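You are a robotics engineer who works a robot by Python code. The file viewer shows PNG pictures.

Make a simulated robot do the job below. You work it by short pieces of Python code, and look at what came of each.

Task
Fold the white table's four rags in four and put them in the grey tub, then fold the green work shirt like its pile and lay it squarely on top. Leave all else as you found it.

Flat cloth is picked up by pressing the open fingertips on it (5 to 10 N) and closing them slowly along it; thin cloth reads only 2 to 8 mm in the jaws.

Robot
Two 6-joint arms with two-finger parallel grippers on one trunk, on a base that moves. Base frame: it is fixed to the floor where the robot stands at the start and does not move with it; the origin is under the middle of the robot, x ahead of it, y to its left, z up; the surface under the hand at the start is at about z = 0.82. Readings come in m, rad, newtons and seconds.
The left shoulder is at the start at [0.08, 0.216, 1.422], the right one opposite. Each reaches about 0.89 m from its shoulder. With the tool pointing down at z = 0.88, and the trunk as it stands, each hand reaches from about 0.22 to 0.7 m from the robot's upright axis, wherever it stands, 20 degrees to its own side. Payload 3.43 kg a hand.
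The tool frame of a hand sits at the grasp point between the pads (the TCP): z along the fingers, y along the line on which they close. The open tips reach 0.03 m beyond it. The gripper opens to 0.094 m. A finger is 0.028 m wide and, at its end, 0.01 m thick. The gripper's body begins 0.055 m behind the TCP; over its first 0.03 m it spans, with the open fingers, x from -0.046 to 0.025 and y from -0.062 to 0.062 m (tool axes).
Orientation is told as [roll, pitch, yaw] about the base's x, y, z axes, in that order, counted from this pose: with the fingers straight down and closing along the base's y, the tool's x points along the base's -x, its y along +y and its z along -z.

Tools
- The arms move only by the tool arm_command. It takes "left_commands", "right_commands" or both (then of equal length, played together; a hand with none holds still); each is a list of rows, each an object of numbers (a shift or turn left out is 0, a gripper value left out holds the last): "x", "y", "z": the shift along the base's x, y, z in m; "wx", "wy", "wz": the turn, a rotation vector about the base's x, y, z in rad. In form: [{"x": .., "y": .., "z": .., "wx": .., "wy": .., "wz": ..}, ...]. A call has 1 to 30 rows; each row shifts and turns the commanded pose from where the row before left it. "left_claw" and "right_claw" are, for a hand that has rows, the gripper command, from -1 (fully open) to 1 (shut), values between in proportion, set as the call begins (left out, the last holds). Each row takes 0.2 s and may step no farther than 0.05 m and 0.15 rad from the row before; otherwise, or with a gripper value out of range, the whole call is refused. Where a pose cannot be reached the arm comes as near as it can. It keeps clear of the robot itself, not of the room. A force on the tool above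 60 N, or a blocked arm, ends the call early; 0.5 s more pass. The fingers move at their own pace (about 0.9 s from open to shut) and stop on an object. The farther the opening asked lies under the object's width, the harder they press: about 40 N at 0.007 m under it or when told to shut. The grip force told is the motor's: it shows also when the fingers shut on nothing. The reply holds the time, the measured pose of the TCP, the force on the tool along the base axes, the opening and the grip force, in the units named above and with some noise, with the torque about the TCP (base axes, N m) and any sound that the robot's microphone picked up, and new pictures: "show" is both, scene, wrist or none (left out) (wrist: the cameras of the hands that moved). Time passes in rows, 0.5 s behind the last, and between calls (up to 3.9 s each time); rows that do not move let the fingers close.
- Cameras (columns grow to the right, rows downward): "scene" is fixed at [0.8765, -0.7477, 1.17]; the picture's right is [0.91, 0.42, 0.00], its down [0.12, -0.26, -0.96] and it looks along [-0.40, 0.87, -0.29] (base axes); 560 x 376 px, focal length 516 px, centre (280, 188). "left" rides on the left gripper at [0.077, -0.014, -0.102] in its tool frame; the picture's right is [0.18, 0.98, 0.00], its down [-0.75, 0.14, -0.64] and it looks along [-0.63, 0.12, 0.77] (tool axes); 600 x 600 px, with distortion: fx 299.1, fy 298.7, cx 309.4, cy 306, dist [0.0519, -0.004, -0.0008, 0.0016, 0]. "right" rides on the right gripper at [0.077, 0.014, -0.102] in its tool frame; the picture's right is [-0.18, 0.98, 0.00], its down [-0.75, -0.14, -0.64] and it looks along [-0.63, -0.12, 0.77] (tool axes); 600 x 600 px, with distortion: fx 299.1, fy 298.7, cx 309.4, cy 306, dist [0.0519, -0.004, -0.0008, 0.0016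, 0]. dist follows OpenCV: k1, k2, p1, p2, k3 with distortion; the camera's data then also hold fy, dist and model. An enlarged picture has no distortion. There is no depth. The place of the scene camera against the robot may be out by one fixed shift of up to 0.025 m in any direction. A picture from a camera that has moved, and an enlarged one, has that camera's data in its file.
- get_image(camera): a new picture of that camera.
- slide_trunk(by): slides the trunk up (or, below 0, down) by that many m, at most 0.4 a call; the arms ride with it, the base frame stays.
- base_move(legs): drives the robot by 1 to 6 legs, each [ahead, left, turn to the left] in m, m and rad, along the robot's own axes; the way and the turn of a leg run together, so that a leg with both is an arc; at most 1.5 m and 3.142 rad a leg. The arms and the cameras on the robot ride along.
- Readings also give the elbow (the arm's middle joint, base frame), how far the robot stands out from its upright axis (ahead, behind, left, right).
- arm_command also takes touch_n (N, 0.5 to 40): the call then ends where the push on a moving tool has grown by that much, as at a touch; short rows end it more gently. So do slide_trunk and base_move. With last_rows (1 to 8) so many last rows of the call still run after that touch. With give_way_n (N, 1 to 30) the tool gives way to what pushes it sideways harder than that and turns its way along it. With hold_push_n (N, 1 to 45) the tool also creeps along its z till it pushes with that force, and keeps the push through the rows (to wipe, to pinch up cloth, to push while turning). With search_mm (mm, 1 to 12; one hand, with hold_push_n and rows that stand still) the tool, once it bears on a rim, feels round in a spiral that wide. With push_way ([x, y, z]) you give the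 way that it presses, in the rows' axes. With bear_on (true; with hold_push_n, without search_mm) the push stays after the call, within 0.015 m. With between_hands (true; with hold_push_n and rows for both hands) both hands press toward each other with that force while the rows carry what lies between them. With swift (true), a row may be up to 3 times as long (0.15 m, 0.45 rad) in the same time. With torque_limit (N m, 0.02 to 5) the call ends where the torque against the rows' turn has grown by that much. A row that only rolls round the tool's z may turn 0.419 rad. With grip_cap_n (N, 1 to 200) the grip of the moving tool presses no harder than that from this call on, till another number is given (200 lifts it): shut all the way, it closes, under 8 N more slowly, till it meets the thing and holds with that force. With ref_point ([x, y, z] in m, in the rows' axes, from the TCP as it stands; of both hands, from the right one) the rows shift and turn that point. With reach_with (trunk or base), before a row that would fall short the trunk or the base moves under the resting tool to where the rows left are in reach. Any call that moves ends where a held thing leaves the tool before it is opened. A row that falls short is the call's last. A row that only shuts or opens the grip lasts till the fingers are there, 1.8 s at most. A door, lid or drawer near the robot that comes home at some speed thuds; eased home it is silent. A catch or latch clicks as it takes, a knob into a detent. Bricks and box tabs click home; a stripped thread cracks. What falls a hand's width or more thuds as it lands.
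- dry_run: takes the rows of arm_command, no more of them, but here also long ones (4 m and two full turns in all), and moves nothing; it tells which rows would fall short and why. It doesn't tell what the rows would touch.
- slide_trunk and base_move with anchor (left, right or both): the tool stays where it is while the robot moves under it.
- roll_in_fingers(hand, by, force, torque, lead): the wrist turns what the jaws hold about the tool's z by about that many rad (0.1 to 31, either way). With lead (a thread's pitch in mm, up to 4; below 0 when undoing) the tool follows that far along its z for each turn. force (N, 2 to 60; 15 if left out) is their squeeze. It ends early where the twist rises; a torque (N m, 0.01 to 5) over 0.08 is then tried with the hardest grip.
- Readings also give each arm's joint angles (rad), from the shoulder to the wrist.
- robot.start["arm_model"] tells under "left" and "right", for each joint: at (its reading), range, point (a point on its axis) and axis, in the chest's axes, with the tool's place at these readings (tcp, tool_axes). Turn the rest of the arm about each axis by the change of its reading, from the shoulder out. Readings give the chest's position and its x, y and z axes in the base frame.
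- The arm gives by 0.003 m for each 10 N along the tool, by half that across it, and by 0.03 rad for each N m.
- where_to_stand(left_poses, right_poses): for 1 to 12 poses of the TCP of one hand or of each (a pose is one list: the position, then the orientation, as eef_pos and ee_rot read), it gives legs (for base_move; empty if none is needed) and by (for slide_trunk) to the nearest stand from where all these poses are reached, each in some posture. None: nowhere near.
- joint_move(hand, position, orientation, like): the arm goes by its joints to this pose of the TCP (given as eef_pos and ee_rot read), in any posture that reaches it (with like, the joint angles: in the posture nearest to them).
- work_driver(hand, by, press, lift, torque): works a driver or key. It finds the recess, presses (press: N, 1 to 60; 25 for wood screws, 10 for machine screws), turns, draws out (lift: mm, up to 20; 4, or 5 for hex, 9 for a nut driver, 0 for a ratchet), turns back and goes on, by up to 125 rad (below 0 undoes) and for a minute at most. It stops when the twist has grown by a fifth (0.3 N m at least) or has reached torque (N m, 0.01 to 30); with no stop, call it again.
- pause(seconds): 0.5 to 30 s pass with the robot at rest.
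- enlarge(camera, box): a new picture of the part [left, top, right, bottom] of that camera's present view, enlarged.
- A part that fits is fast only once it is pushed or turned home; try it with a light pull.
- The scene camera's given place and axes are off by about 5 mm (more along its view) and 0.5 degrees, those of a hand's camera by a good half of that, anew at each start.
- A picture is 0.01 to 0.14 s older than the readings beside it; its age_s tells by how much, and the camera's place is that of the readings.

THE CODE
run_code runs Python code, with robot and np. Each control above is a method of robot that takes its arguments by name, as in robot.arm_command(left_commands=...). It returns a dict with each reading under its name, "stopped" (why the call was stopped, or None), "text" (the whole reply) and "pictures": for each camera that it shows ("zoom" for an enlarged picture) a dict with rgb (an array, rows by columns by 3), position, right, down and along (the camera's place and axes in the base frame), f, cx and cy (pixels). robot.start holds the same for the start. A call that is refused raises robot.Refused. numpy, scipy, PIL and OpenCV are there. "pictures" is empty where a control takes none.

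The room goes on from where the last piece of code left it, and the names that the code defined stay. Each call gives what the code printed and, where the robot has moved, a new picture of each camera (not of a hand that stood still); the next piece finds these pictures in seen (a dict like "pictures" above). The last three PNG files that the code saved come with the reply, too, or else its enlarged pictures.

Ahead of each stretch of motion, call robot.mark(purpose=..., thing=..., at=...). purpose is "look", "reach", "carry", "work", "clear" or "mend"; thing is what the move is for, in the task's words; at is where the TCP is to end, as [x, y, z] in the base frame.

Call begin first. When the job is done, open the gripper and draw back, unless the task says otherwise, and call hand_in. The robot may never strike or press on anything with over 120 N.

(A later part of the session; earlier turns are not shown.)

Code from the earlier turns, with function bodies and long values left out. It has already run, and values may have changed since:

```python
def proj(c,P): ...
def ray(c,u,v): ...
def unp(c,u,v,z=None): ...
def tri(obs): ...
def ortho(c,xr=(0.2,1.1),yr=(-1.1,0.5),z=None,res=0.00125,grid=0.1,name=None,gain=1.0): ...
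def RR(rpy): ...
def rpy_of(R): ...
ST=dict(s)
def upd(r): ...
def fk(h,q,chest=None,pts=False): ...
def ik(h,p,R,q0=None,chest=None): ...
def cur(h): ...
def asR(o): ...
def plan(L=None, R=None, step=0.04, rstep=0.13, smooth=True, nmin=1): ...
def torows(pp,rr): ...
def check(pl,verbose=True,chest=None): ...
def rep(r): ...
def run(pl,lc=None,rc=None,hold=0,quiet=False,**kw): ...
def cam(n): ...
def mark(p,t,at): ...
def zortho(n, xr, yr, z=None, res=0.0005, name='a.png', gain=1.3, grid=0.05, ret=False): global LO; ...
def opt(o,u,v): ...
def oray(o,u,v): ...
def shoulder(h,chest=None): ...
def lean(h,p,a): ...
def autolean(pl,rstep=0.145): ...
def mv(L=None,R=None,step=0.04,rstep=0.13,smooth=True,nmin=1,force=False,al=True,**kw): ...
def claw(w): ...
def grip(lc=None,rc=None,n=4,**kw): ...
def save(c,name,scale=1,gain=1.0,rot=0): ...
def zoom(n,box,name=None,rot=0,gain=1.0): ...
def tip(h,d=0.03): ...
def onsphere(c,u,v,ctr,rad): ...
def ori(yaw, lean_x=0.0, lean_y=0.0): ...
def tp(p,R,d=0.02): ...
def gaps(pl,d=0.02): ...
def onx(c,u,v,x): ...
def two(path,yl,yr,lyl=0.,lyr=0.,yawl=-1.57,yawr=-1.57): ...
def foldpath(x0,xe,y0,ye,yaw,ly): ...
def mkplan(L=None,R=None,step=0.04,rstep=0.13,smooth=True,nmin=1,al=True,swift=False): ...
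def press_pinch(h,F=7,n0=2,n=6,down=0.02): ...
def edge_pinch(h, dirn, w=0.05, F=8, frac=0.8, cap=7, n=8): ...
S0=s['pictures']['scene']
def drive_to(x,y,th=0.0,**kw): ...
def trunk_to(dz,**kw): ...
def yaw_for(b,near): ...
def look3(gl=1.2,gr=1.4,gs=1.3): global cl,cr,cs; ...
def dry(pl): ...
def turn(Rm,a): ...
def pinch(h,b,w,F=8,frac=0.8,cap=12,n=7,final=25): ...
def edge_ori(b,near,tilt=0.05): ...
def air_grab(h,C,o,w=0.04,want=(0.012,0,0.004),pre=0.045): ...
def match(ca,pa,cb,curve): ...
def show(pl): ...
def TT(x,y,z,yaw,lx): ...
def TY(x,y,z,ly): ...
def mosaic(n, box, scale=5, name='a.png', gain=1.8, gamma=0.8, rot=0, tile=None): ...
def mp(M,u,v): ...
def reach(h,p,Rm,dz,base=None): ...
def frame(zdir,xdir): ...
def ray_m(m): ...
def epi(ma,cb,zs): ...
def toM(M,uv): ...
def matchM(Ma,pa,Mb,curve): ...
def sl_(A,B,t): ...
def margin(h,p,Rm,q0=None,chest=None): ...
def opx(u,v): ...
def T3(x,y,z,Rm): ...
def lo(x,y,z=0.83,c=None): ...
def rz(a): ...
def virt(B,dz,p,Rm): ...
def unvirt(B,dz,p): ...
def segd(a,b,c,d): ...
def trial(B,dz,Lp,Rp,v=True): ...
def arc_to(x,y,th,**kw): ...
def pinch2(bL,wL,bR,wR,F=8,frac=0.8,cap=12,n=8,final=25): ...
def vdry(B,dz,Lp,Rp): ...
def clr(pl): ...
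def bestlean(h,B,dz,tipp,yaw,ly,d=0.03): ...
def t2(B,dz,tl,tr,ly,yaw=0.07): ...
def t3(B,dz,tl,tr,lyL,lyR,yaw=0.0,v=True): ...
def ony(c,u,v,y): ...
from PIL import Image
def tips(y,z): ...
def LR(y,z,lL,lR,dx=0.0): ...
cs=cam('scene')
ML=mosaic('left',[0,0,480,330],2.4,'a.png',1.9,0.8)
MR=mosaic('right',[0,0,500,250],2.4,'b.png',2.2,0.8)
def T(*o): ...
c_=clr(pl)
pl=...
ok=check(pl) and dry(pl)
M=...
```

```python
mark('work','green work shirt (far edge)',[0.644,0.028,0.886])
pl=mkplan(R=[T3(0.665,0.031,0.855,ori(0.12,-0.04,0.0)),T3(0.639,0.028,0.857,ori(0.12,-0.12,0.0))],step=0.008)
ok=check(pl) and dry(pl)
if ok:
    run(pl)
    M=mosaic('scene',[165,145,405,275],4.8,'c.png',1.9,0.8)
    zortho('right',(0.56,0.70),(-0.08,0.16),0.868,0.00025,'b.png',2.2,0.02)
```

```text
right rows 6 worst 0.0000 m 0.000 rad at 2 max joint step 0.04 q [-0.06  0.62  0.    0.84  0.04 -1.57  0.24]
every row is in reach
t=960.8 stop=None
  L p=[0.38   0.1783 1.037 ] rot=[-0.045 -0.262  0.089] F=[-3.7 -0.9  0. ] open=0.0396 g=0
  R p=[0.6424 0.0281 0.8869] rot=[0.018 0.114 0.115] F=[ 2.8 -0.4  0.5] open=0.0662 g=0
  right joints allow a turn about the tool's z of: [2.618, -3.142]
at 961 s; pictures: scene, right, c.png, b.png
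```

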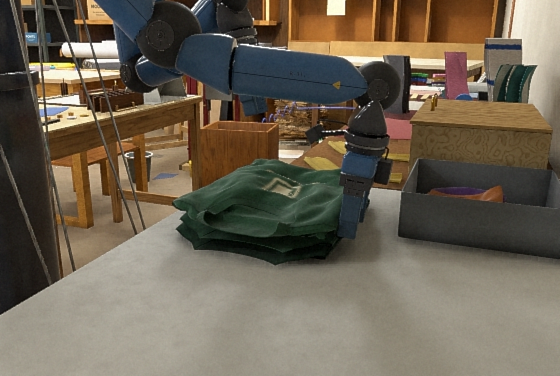

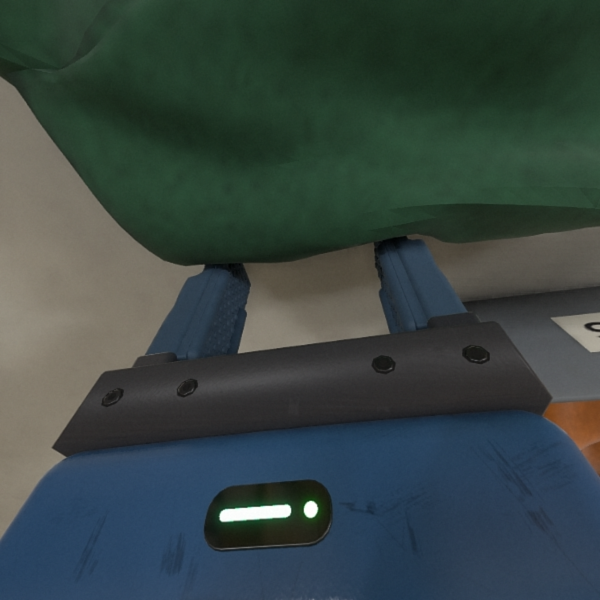

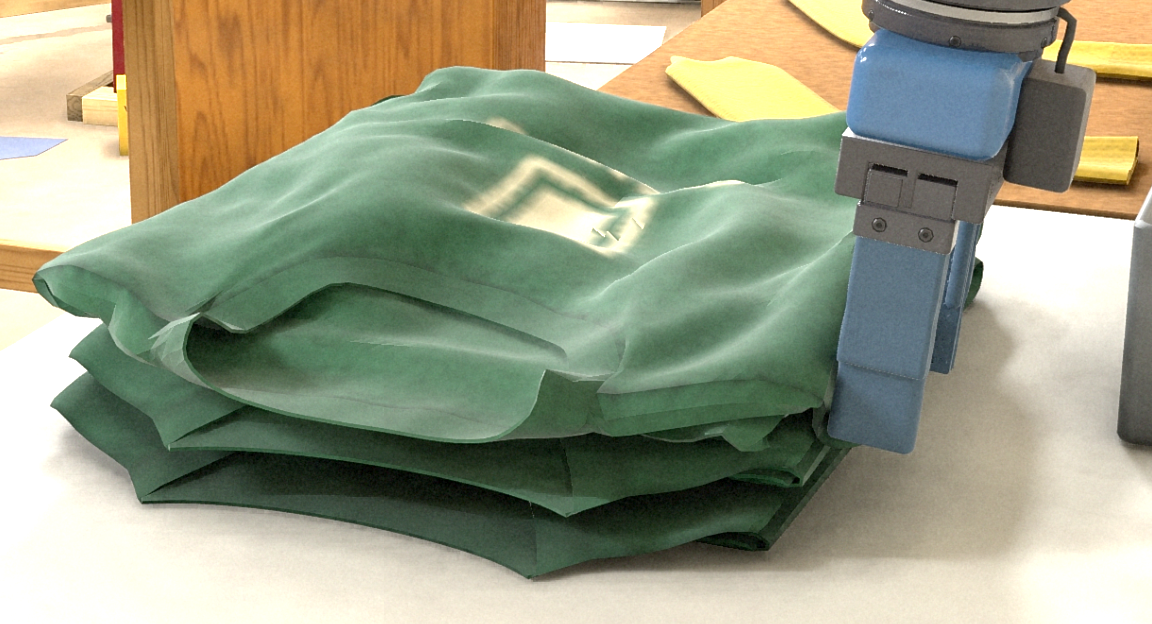

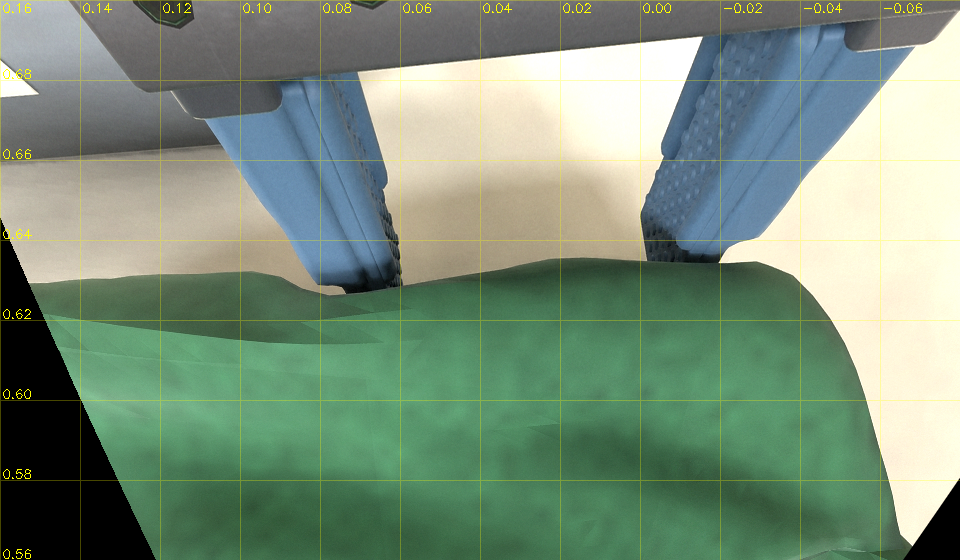

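```python
mark('clear','green work shirt',[0.62,-0.04,1.02])
pl=mkplan(R=[T3(0.672,0.028,0.868,ori(0.12,-0.05,0.0)),T3(0.675,0.015,0.93,ori(0.12,0.05,0.0)),T3(0.60,-0.06,1.0,ori(0.3,0.1,0.0))],step=0.02)
ok=check(pl) and dry(pl);print(clr(pl))
if ok:
    run(pl)
    M=mosaic('scene',[165,145,385,275],5.2,'c.png',1.9,0.8)
    zortho('right',(0.48,0.72),(-0.14,0.30),0.868,0.0005,'b.png',2.2,0.02)
    zortho('left',(0.28,0.70),(-0.14,0.32),0.872,0.0006,'a.png',1.9,0.02)
```

```text
right rows 12 worst 0.0000 m 0.000 rad at 12 max joint step 0.13 q [ 0.05  0.29  0.    1.82 -0.03 -1.98 -0.06]
every row is in reach
[0.254 0.259 0.259 0.259 0.26  0.261 0.264 0.267 0.27  0.274 0.278 0.284
 0.29 ]
t=964.3 stop=None
  L p=[0.3796 0.1782 1.0371] rot=[-0.045 -0.264  0.089] F=[-1.4 -0.8  0.5] open=0.0396 g=0
  R p=[ 0.5967 -0.0599  1.0302] rot=[-0.033 -0.126  0.302] F=[-1.  -0.4 -0.9] open=0.0662 g=0
  right joints allow a turn about the tool's z of: [2.967, -2.793]
at 964 s; pictures: scene, right, c.png, b.png, a.png
```

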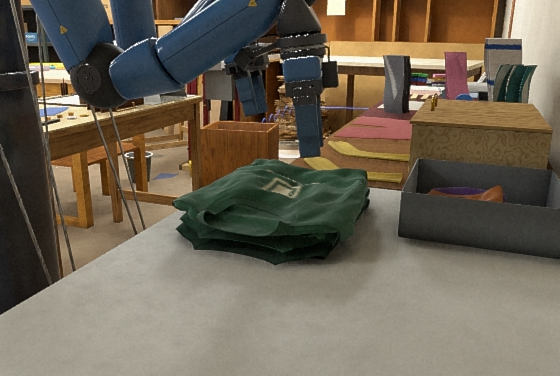

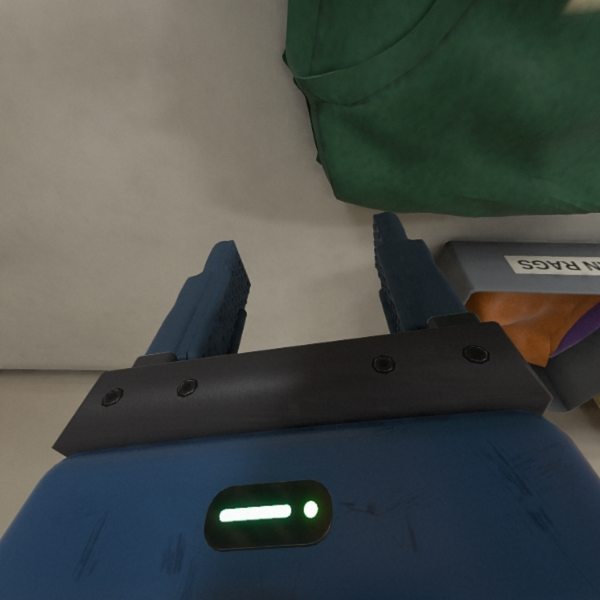

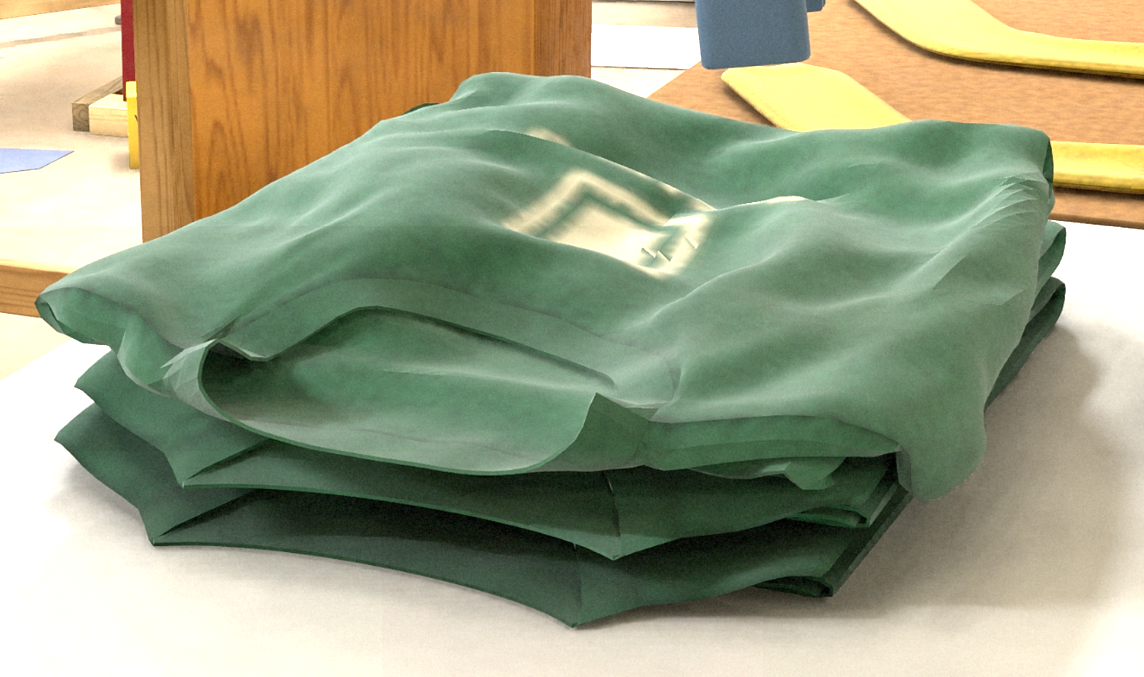

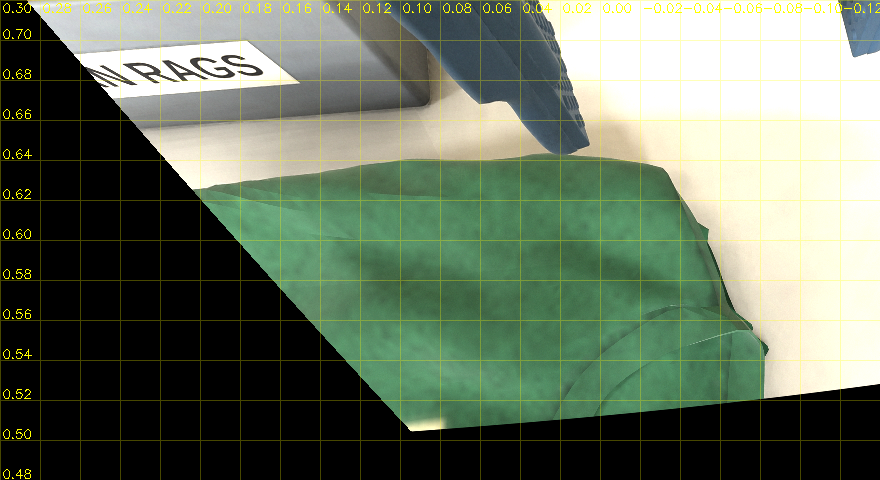

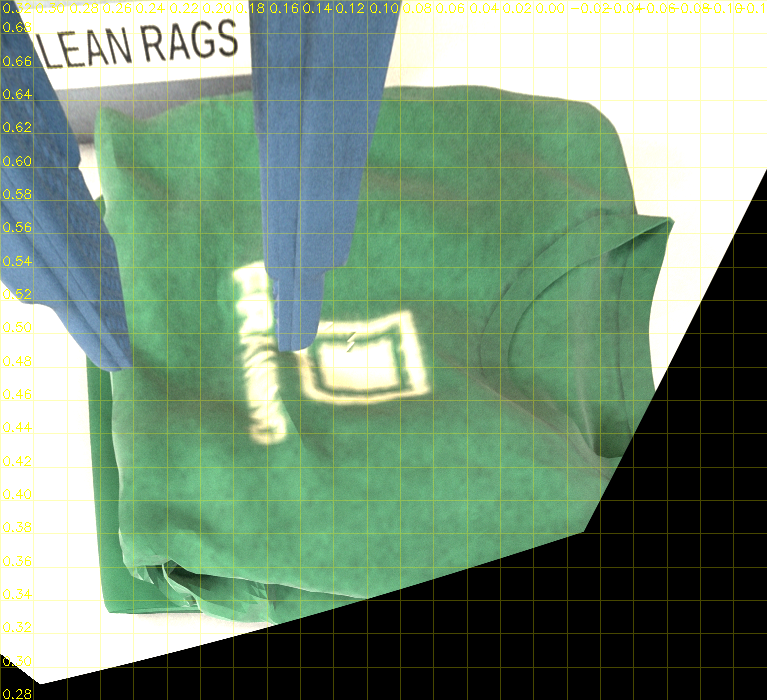

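```python
mark('reach','green work shirt (near edge)',[0.305,0.0,0.892])
pl=mkplan(L=[T3(0.335,0.10,0.99,ori(0.08,0.1,-0.03)),T3(0.30,0.01,0.94,ori(0.08,0.03,0.0))],R=[T3(0.56,-0.2,1.01,ori(0.3,0.15,0.0)),T3(0.52,-0.3,1.01,ori(0.2,0.2,0.0))],step=0.035)
ok=check(pl) and dry(pl);c_=clr(pl);print(c_)
if ok and c_.min()>0.13:
    run(pl,lc=claw(0.066))
    zortho('left',(0.28,0.50),(-0.14,0.22),0.872,0.00035,'a.png',1.9,0.02)
    ML=mosaic('left',[0,20,600,330],1.9,'b.png',1.9,0.8)
    M=mosaic('scene',[120,145,340,275],5.2,'c.png',1.9,0.8)
```

```text
left rows 8 worst 0.0000 m 0.000 rad at 1 max joint step 0.11 q [-1.01  0.04  0.    1.96 -0.02 -1.98  0.78]
right rows 8 worst 0.0000 m 0.000 rad at 2 max joint step 0.09 q [ 0.69  0.07  0.    2.14  0.08 -1.99 -0.54]
left hand would fall short: row 8 (row 8: the arm would meet the robot's body; short by 0.009 m and 0.017 rad; the last pose is in reach with the trunk moved by 0.05 m; with reach_with the robot looks for a place from which the rows are in reach)
[0.29  0.296 0.3   0.299 0.294 0.284 0.268 0.247 0.22 ]
at 964 s; pictures: scene
```

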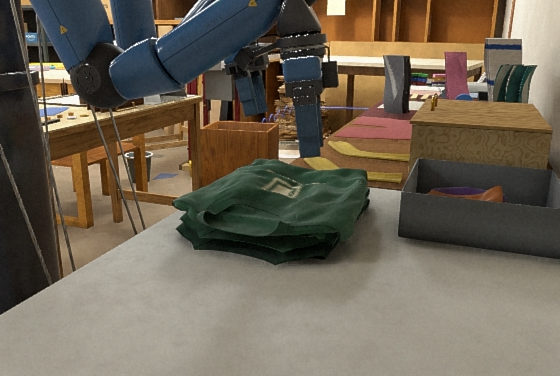

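```python
Rk=T3(0.48,-0.3,1.01,ori(0.2,0.2,0.0))
for B,dz in [((-0.05,0.0,0.303),0.015),((0.011,0.011,0.303),0.08)]:
    for Lp in [T3(0.30,0.01,0.94,ori(0.08,0.03,0.0)),T3(0.30,0.0,0.86,ori(0.08,0.0,0.0)),T3(0.35,0.0,0.86,ori(0.08,0.12,0.0))]:
        print(B,dz,vdry(B,dz,Lp,Rk)[:110])
```

```text
(-0.05, 0.0, 0.303) 0.015 every row is in reach
(-0.05, 0.0, 0.303) 0.015 every row is in reach
(-0.05, 0.0, 0.303) 0.015 every row is in reach
(0.011, 0.011, 0.303) 0.08 every row is in reach
(0.011, 0.011, 0.303) 0.08 left hand would fall short: row 1 (row 1: the arm would meet the robot's body; short by 0.015 m and 0.017 rad;
(0.011, 0.011, 0.303) 0.08 every row is in reach
at 964 s; pictures: scene
```

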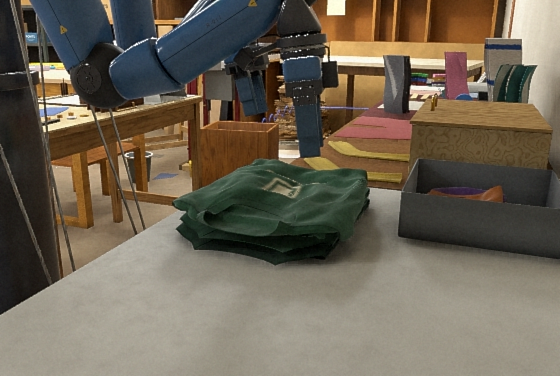

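```python
arc_to(-0.052,0.0,0.303)
pl=mkplan(L=[T3(0.31,0.09,0.985,ori(0.08,0.1,-0.03)),T3(0.295,0.01,0.94,ori(0.08,0.03,0.0))],R=[T3(0.51,-0.2,1.01,ori(0.3,0.15,0.0)),T3(0.48,-0.3,1.01,ori(0.2,0.2,0.0))],step=0.035)
ok=check(pl) and dry(pl);c_=clr(pl);print(c_)
if ok and c_.min()>0.13:
    run(pl,lc=claw(0.066))
    zortho('left',(0.28,0.50),(-0.14,0.22),0.872,0.00035,'a.png',1.9,0.02)
    ML=mosaic('left',[0,20,600,330],1.9,'b.png',1.9,0.8)
    M=mosaic('scene',[120,145,340,275],5.2,'c.png',1.9,0.8)
```

```text
t=965.9 stop=None
  L p=[0.3121 0.167  1.0385] rot=[-0.045 -0.267  0.091] F=[-1.5  2.   0. ] open=0.0396 g=0
  R p=[ 0.5298 -0.0706  1.0321] rot=[-0.033 -0.133  0.304] F=[-0.9 -1.5 -0.8] open=0.0662 g=0
  base [-0.0508, 0.0011, 0.307] [-0.0578, 0.0009, 1.4365]
left rows 7 worst 0.0000 m 0.000 rad at 3 max joint step 0.10 q [-0.89  0.15  0.    1.81 -0.01 -1.95  0.66]
right rows 7 worst 0.0000 m 0.000 rad at 3 max joint step 0.09 q [ 0.63  0.13  0.    2.07  0.07 -1.97 -0.5 ]
every row is in reach
[0.29  0.292 0.294 0.291 0.286 0.277 0.263 0.247]
t=968.4 stop=None
  L p=[0.2988 0.011  0.969 ] rot=[-0.002 -0.028  0.079] F=[-1.5 -0.1 -0.4] open=0.0657 g=0
  R p=[ 0.477  -0.2998  1.0374] rot=[-0.058 -0.229  0.211] F=[ 0.2 -0.6  0.4] open=0.0662 g=0
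  left joints allow a turn about the tool's z of: [3.665, -2.269]
  right joints allow a turn about the tool's z of: [3.491, -2.443]
at 968 s; pictures: scene, right, left, a.png, b.png, c.png
```

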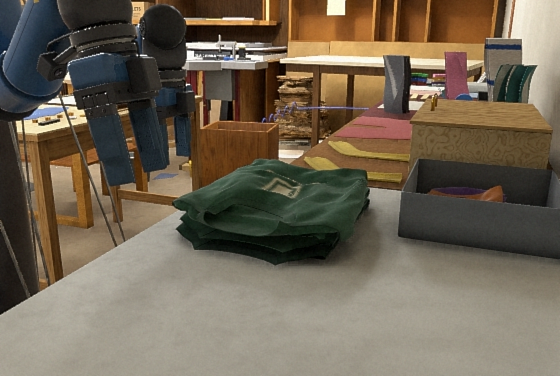

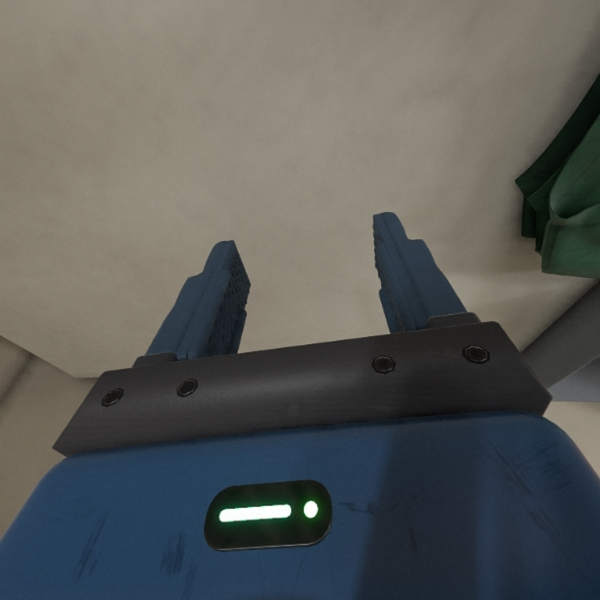

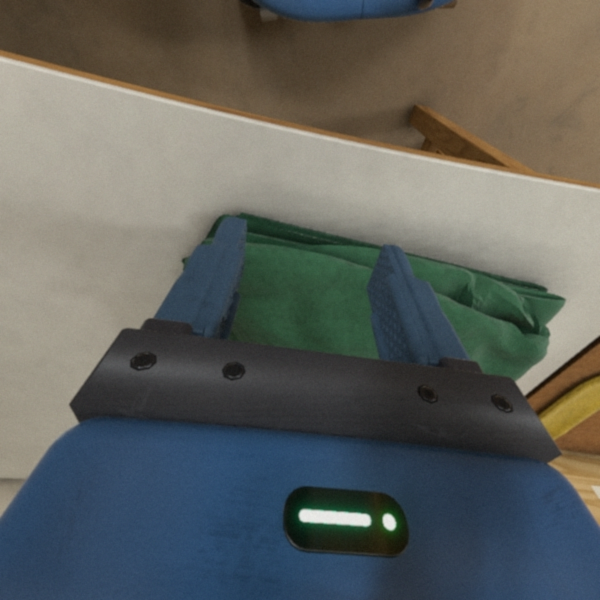

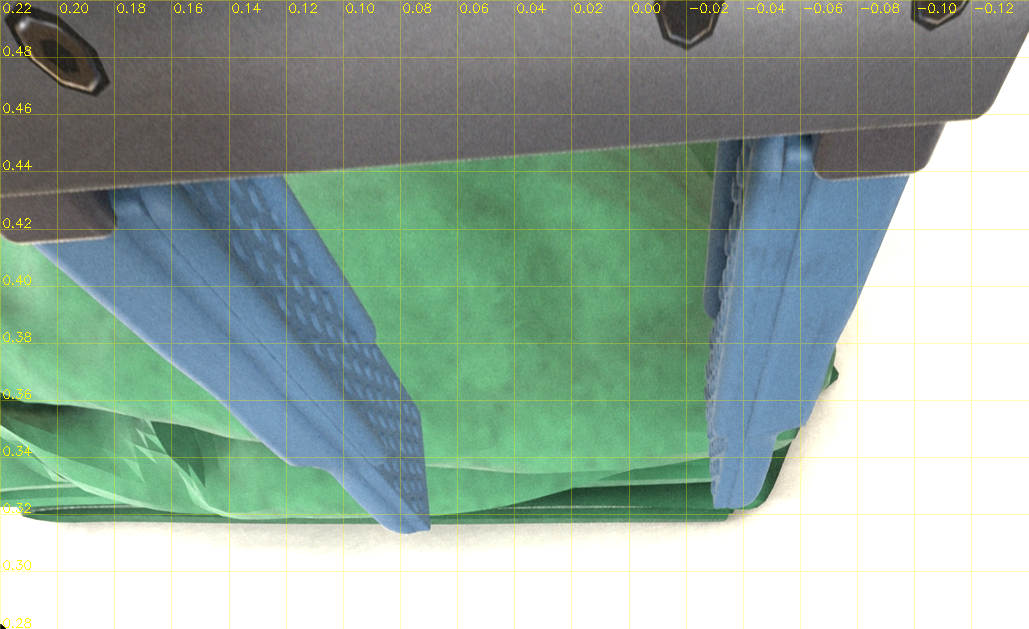

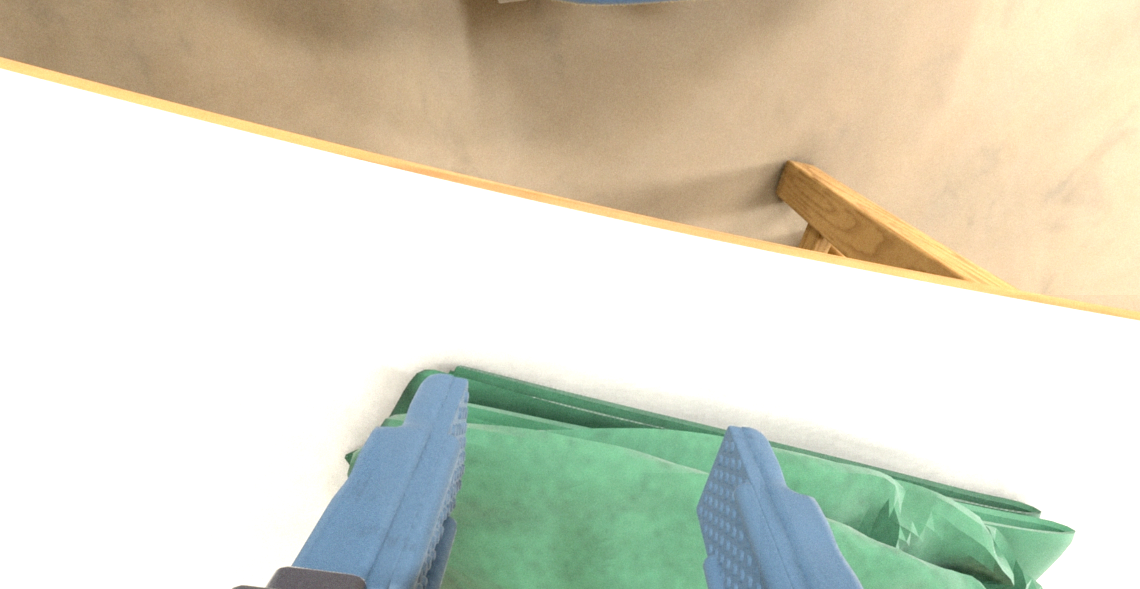

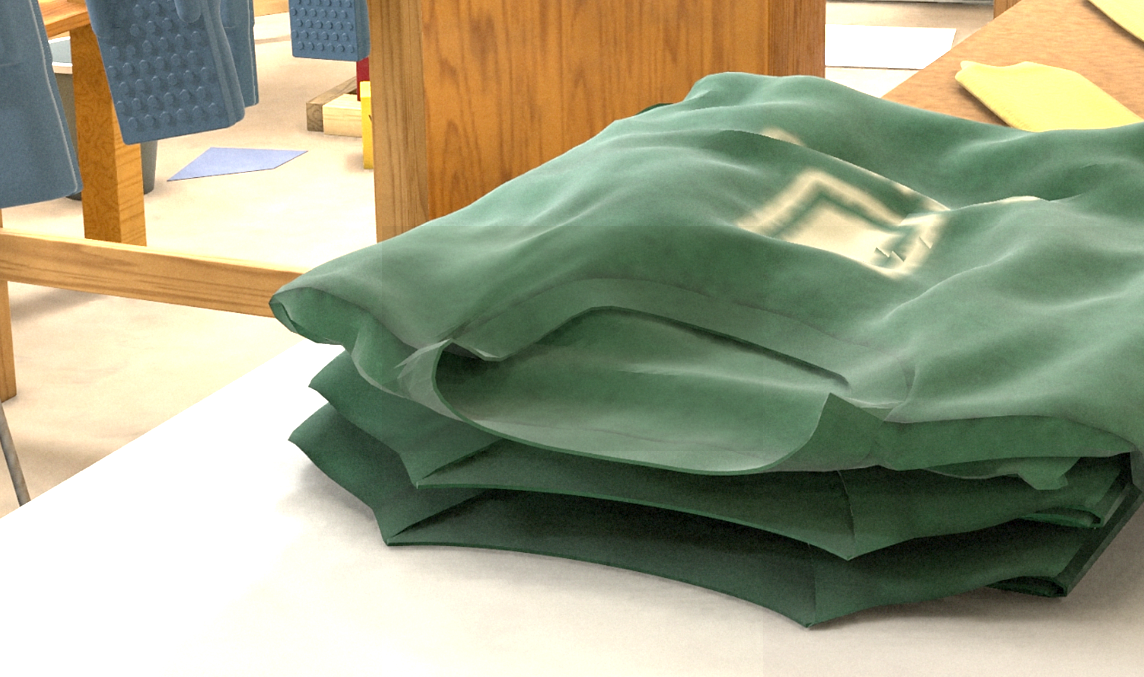

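```python
pl=mkplan(L=[T3(0.297,0.03,0.885,ori(0.05,0.03,0.0)),T3(0.300,0.033,0.858,ori(0.05,0.05,0.0))],step=0.02)
ok=check(pl) and dry(pl)
if ok:
    run(pl,lc=claw(0.088),quiet=True)
    mark('work','green work shirt (near edge)',[0.337,0.035,0.888])
    pl=mkplan(L=[T3(0.341,0.035,0.858,ori(0.05,0.13,0.0))],step=0.008)
    if check(pl) and dry(pl):
        run(pl)
        M=mosaic('scene',[150,145,385,275],4.9,'c.png',1.9,0.8)
        zortho('left',(0.30,0.48),(-0.12,0.20),0.872,0.00035,'a.png',1.9,0.02)
```

```text
left rows 5 worst 0.0000 m 0.000 rad at 1 max joint step 0.06 q [-0.84  0.08  0.    1.65 -0.03 -1.69  0.59]
every row is in reach
left rows 5 worst 0.0000 m 0.000 rad at 5 max joint step 0.02 q [-0.81  0.13  0.    1.59 -0.06 -1.6   0.55]
every row is in reach
t=971.3 stop=None
  L p=[0.3374 0.0348 0.8875] rot=[-0.009 -0.122  0.049] F=[-3.3 -1.2  3.2] open=0.0875 g=0
  R p=[ 0.4771 -0.2995  1.0372] rot=[-0.059 -0.229  0.211] F=[ 0.1 -0.4  0.5] open=0.0662 g=0
  left joints allow a turn about the tool's z of: [3.491, -2.443]
at 971 s; pictures: scene, left, c.png, a.png
```

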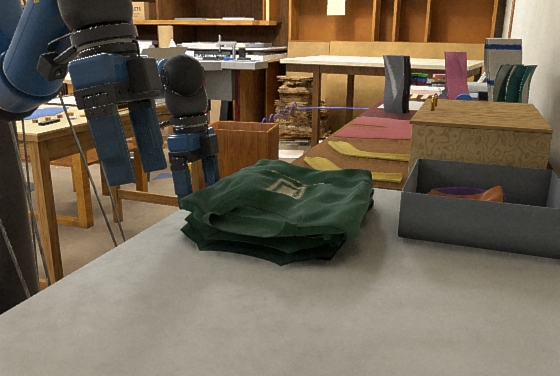

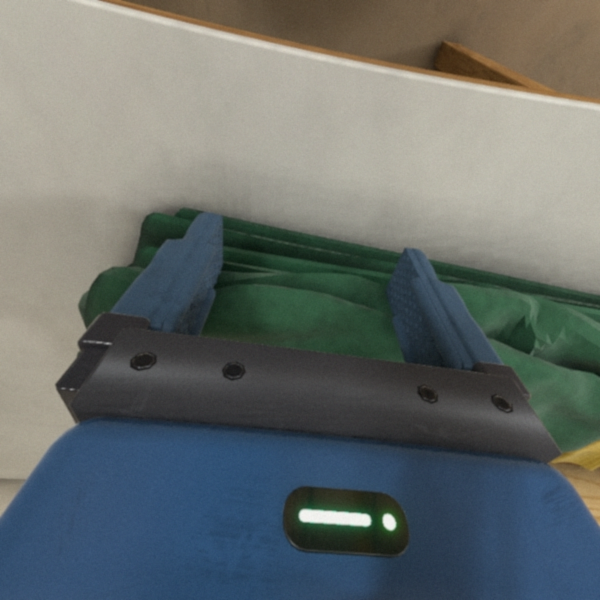

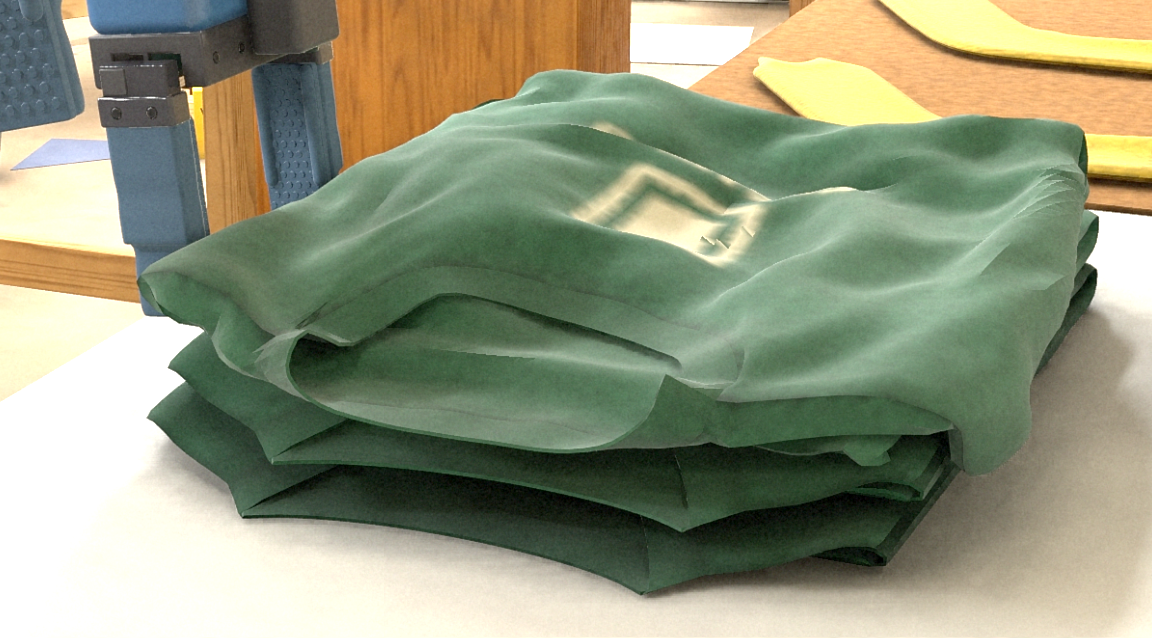

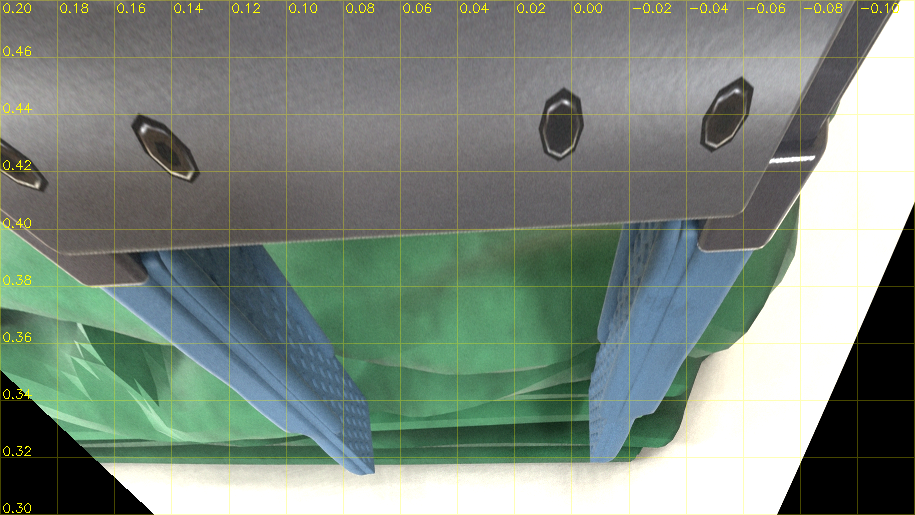

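```python
mark('clear','green work shirt',[0.36,0.07,1.06])
pl=mkplan(L=[T3(0.318,0.035,0.868,ori(0.05,0.08,0.0)),T3(0.312,0.045,0.94,ori(0.05,0.05,0.0)),T3(0.36,0.08,1.04,ori(0.05,0.15,0.0))],step=0.025)
if check(pl) and dry(pl):
    run(pl)
    M=mosaic('scene',[165,145,385,275],5.2,'c.png',1.9,0.8)
    zortho('left',(0.28,0.70),(-0.14,0.32),0.875,0.0006,'a.png',1.9,0.02)
    MT=mosaic('scene',[390,150,560,260],6,'b.png',1.9,0.8)
```

```text
left rows 9 worst 0.0000 m 0.000 rad at 4 max joint step 0.09 q [-0.7   0.17  0.    2.11 -0.07 -1.98  0.41]
every row is in reach
t=973.8 stop=None
  L p=[0.3549 0.0801 1.0696] rot=[-0.075 -0.3    0.065] F=[-1.7  0.6 -0.6] open=0.0876 g=0
  R p=[ 0.4774 -0.2994  1.0372] rot=[-0.059 -0.229  0.211] F=[-0.1 -0.6  0.8] open=0.0662 g=0
  left joints allow a turn about the tool's z of: [3.316, -2.443]
at 974 s; pictures: scene, left, c.png, a.png, b.png
```

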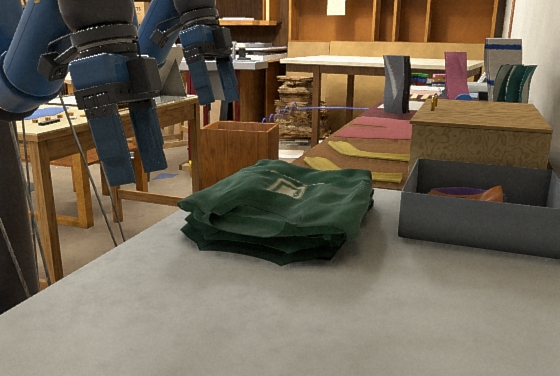

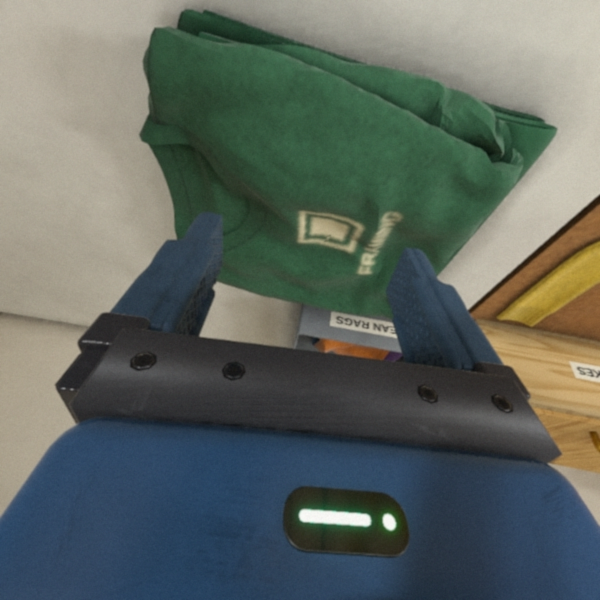

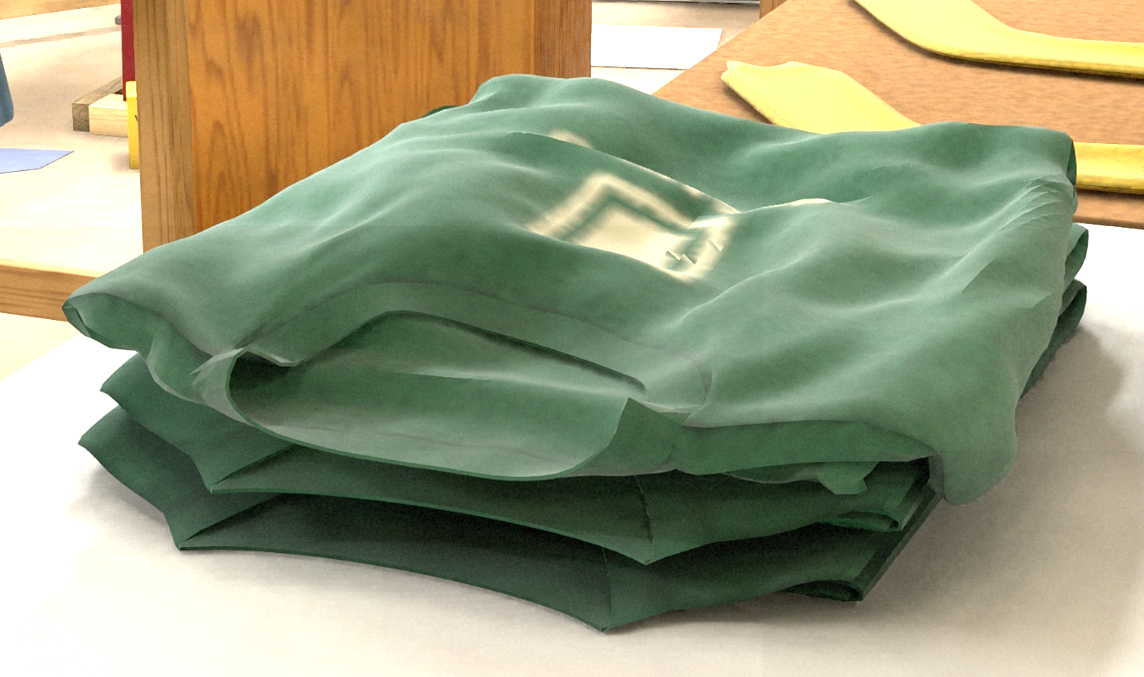

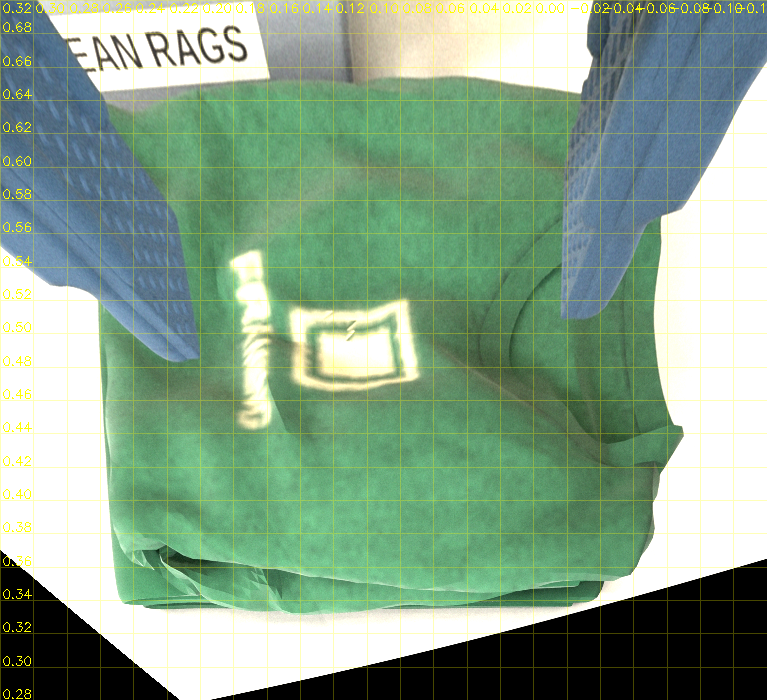

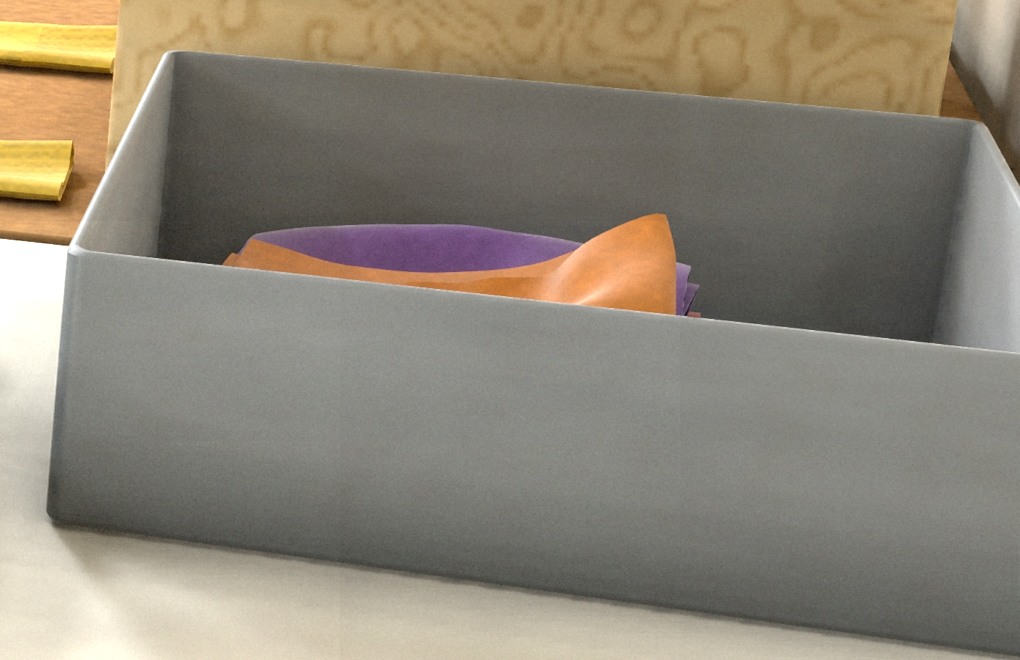

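```python
c_,u,v=mp(MT,662,215)
for y in (0.15,0.17,0.2,0.25,0.3): print(y,ony(c_,u,v,y).round(3))
print('purple top',[ony(*mp(MT,430,226),y).round(3).tolist() for y in (0.33,0.36)])
print('orange other corner',[ony(*mp(MT,252,240),y).round(3).tolist() for y in (0.2,0.3,0.33)])
ML=mosaic('left',[280,290,420,380],6,'a.png',1.9,0.8)
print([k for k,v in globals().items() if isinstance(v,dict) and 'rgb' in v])
for k,v in list(globals().items()):
    if isinstance(v,dict) and 'rgb' in v:
        uv=proj(v,np.array([0.85,0.18,0.9]));print(k,np.round(v['position'],2),uv.round(0))
```

```text
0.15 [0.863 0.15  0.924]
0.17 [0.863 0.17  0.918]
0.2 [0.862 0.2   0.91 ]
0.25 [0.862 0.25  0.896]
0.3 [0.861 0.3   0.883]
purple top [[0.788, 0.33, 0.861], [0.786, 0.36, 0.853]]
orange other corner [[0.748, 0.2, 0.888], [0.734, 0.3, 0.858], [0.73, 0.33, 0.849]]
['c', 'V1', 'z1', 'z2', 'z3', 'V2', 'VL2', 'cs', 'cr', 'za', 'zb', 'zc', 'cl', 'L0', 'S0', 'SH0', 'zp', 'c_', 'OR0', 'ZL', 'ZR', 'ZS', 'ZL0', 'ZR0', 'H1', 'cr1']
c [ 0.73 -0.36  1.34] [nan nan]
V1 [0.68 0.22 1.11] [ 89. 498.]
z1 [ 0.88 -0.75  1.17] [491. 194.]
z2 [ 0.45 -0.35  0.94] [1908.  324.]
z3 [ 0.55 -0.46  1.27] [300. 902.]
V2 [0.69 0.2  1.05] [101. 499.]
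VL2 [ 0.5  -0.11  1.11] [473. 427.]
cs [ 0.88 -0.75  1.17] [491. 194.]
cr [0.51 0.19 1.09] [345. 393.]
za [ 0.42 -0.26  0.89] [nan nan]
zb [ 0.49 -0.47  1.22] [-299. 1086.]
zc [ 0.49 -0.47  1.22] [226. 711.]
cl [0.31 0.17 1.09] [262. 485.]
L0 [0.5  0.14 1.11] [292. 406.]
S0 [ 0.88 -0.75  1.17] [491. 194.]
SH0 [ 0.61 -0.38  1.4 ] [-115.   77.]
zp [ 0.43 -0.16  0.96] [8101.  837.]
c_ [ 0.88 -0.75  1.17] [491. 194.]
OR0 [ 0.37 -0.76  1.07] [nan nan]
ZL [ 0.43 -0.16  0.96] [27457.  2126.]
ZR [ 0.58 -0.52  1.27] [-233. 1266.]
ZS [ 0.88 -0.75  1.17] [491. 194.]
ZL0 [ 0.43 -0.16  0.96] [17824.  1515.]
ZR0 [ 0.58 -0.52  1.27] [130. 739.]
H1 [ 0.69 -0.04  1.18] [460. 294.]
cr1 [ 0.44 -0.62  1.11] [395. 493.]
at 974 s; pictures: a.png
```

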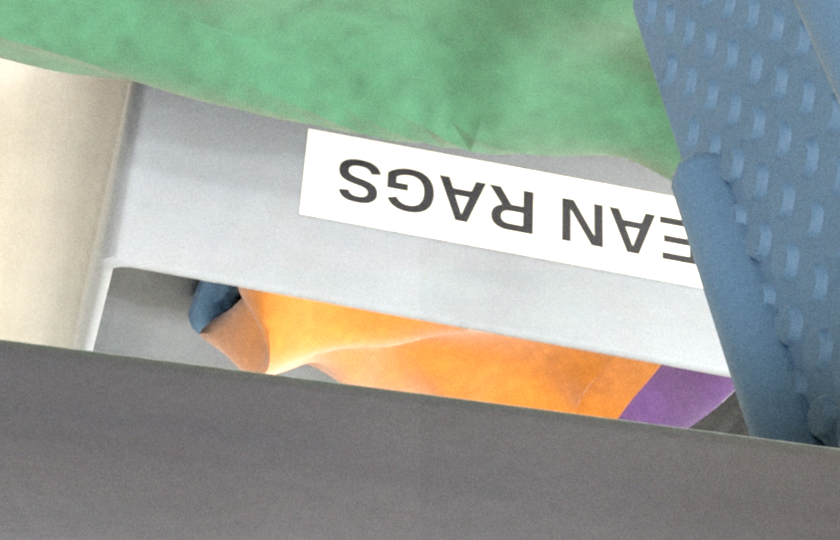

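```python
def fake(h,p,rot):
    c0=cam(h);p0,R0_=cur(h);Rn=RR(rot);A=Rn@R0_.T;c=dict(c0)
    c['position']=np.array(p)+A@(np.array(c0['position'])-p0)
    for k in('right','down','along'): c[k]=A@np.array(c0[k])
    return c
r937=fake('right',(0.6056,0.0152,1.148),(-0.04,-0.094,0.078));r930=fake('right',(0.606,-0.082,1.2367),(0.065,-0.262,0.072))
l930=fake('left',(0.3831,-0.0897,1.2329),(-0.316,-0.49,0.164))
print('far -y corner',T((r937,424,268),(r930,438,187)),T((r937,424,268),(r930,438,187),mp(MT,662,215)))
print('far +y corner',T((r937,527,277),(r930,527,186)),T((r937,527,277),(r930,527,186),mp(MT,662,215)))
print('near -y corner',T((r937,420,212),(r930,441,124)))
print('near +y corner',T((r937,574,178),(r930,578,85)),T((r937,574,178),mp(MT,252,240)))
print('left cam peak',T((l930,487,311),mp(MT,662,215)),T(mp(ML,268,374),mp(MT,662,215)))
for y in (0.17,0.2,0.25,0.3):
    p=ony(*mp(MT,662,215),y);print(y,proj(r937,p).round(0),proj(r930,p).round(0),proj(l930,p).round(0))
```

```text
far -y corner (array([0.843, 0.171, 0.852]), array([0.0012, 0.0012])) (array([0.835, 0.162, 0.893]), array([0.0211, 0.0177, 0.0384]))
far +y corner (array([0.846, 0.308, 0.886]), array([0.0004, 0.0004])) (array([0.858, 0.319, 0.875]), array([0.0021, 0.0021, 0.0035]))
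near -y corner (array([0.739, 0.148, 0.853]), array([0.0017, 0.0017]))
near +y corner (array([0.714, 0.32 , 0.86 ]), array([0.001, 0.001])) (array([0.726, 0.335, 0.844]), array([0.0045, 0.0045]))
left cam peak (array([0.86 , 0.313, 0.878]), array([0.0013, 0.0013])) (array([0.852, 0.203, 0.883]), array([0.0271, 0.0271]))
0.17 [432. 306.] [448. 219.] [426. 303.]
0.2 [452. 301.] [464. 213.] [439. 305.]
0.25 [484. 292.] [490. 203.] [460. 308.]
0.3 [516. 284.] [516. 193.] [481. 311.]
at 974 s; pictures: none, as the robot has not moved
```

```python
a=cam('scene')['rgb'].astype(float)
r=upd(robot.pause(seconds=3));rep(r)
cs=cam('scene');b=cs['rgb'].astype(float)
print('change over the pile',np.abs(a-b)[150:275,170:380].mean().round(2))
Image.fromarray(np.hstack([np.clip(S0['rgb']*1.3,0,255),np.clip(cs['rgb']*1.3,0,255)]).astype(np.uint8)).save('a.png')
M=mosaic('scene',[160,130,560,290],2.8,'c.png',1.6,0.8)
```

```text
t=976.8 stop=None
  L p=[0.3553 0.0801 1.0693] rot=[-0.073 -0.3    0.065] F=[-1.5  0.5 -0.4] open=0.0876 g=0
  R p=[ 0.4774 -0.2994  1.0371] rot=[-0.059 -0.229  0.211] F=[-0.2 -0.5  0.7] open=0.0662 g=0
change over the pile 2.01
at 977 s; pictures: scene, a.png, c.png
```

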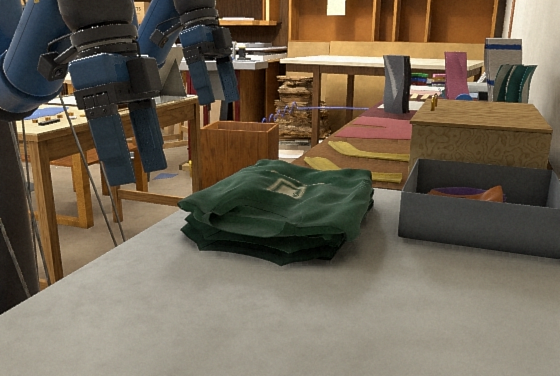

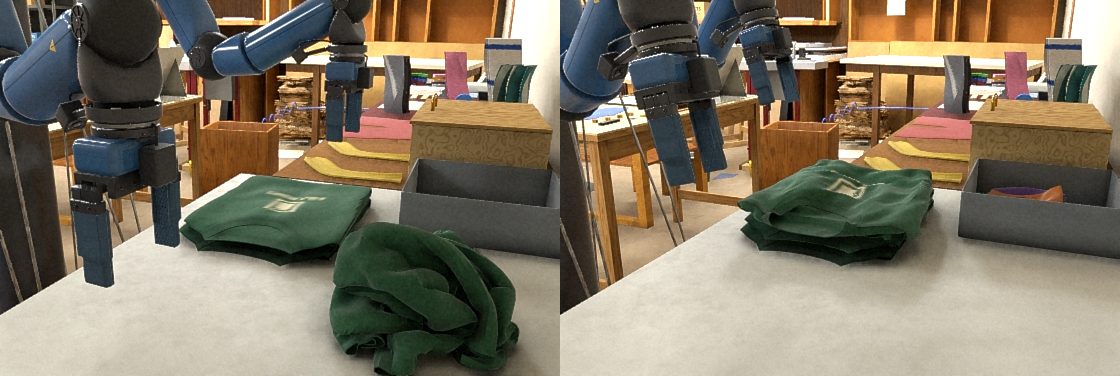

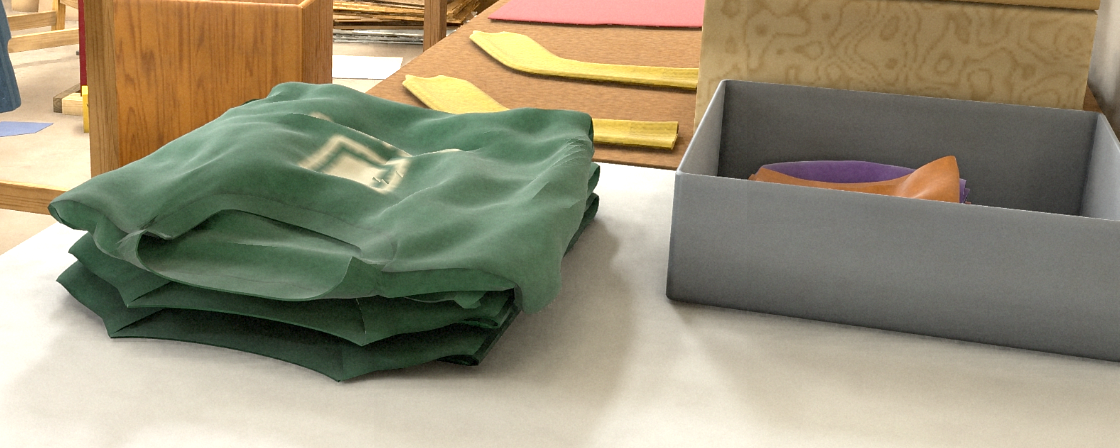

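Request:
hand_in()

```text
Handed in.
```

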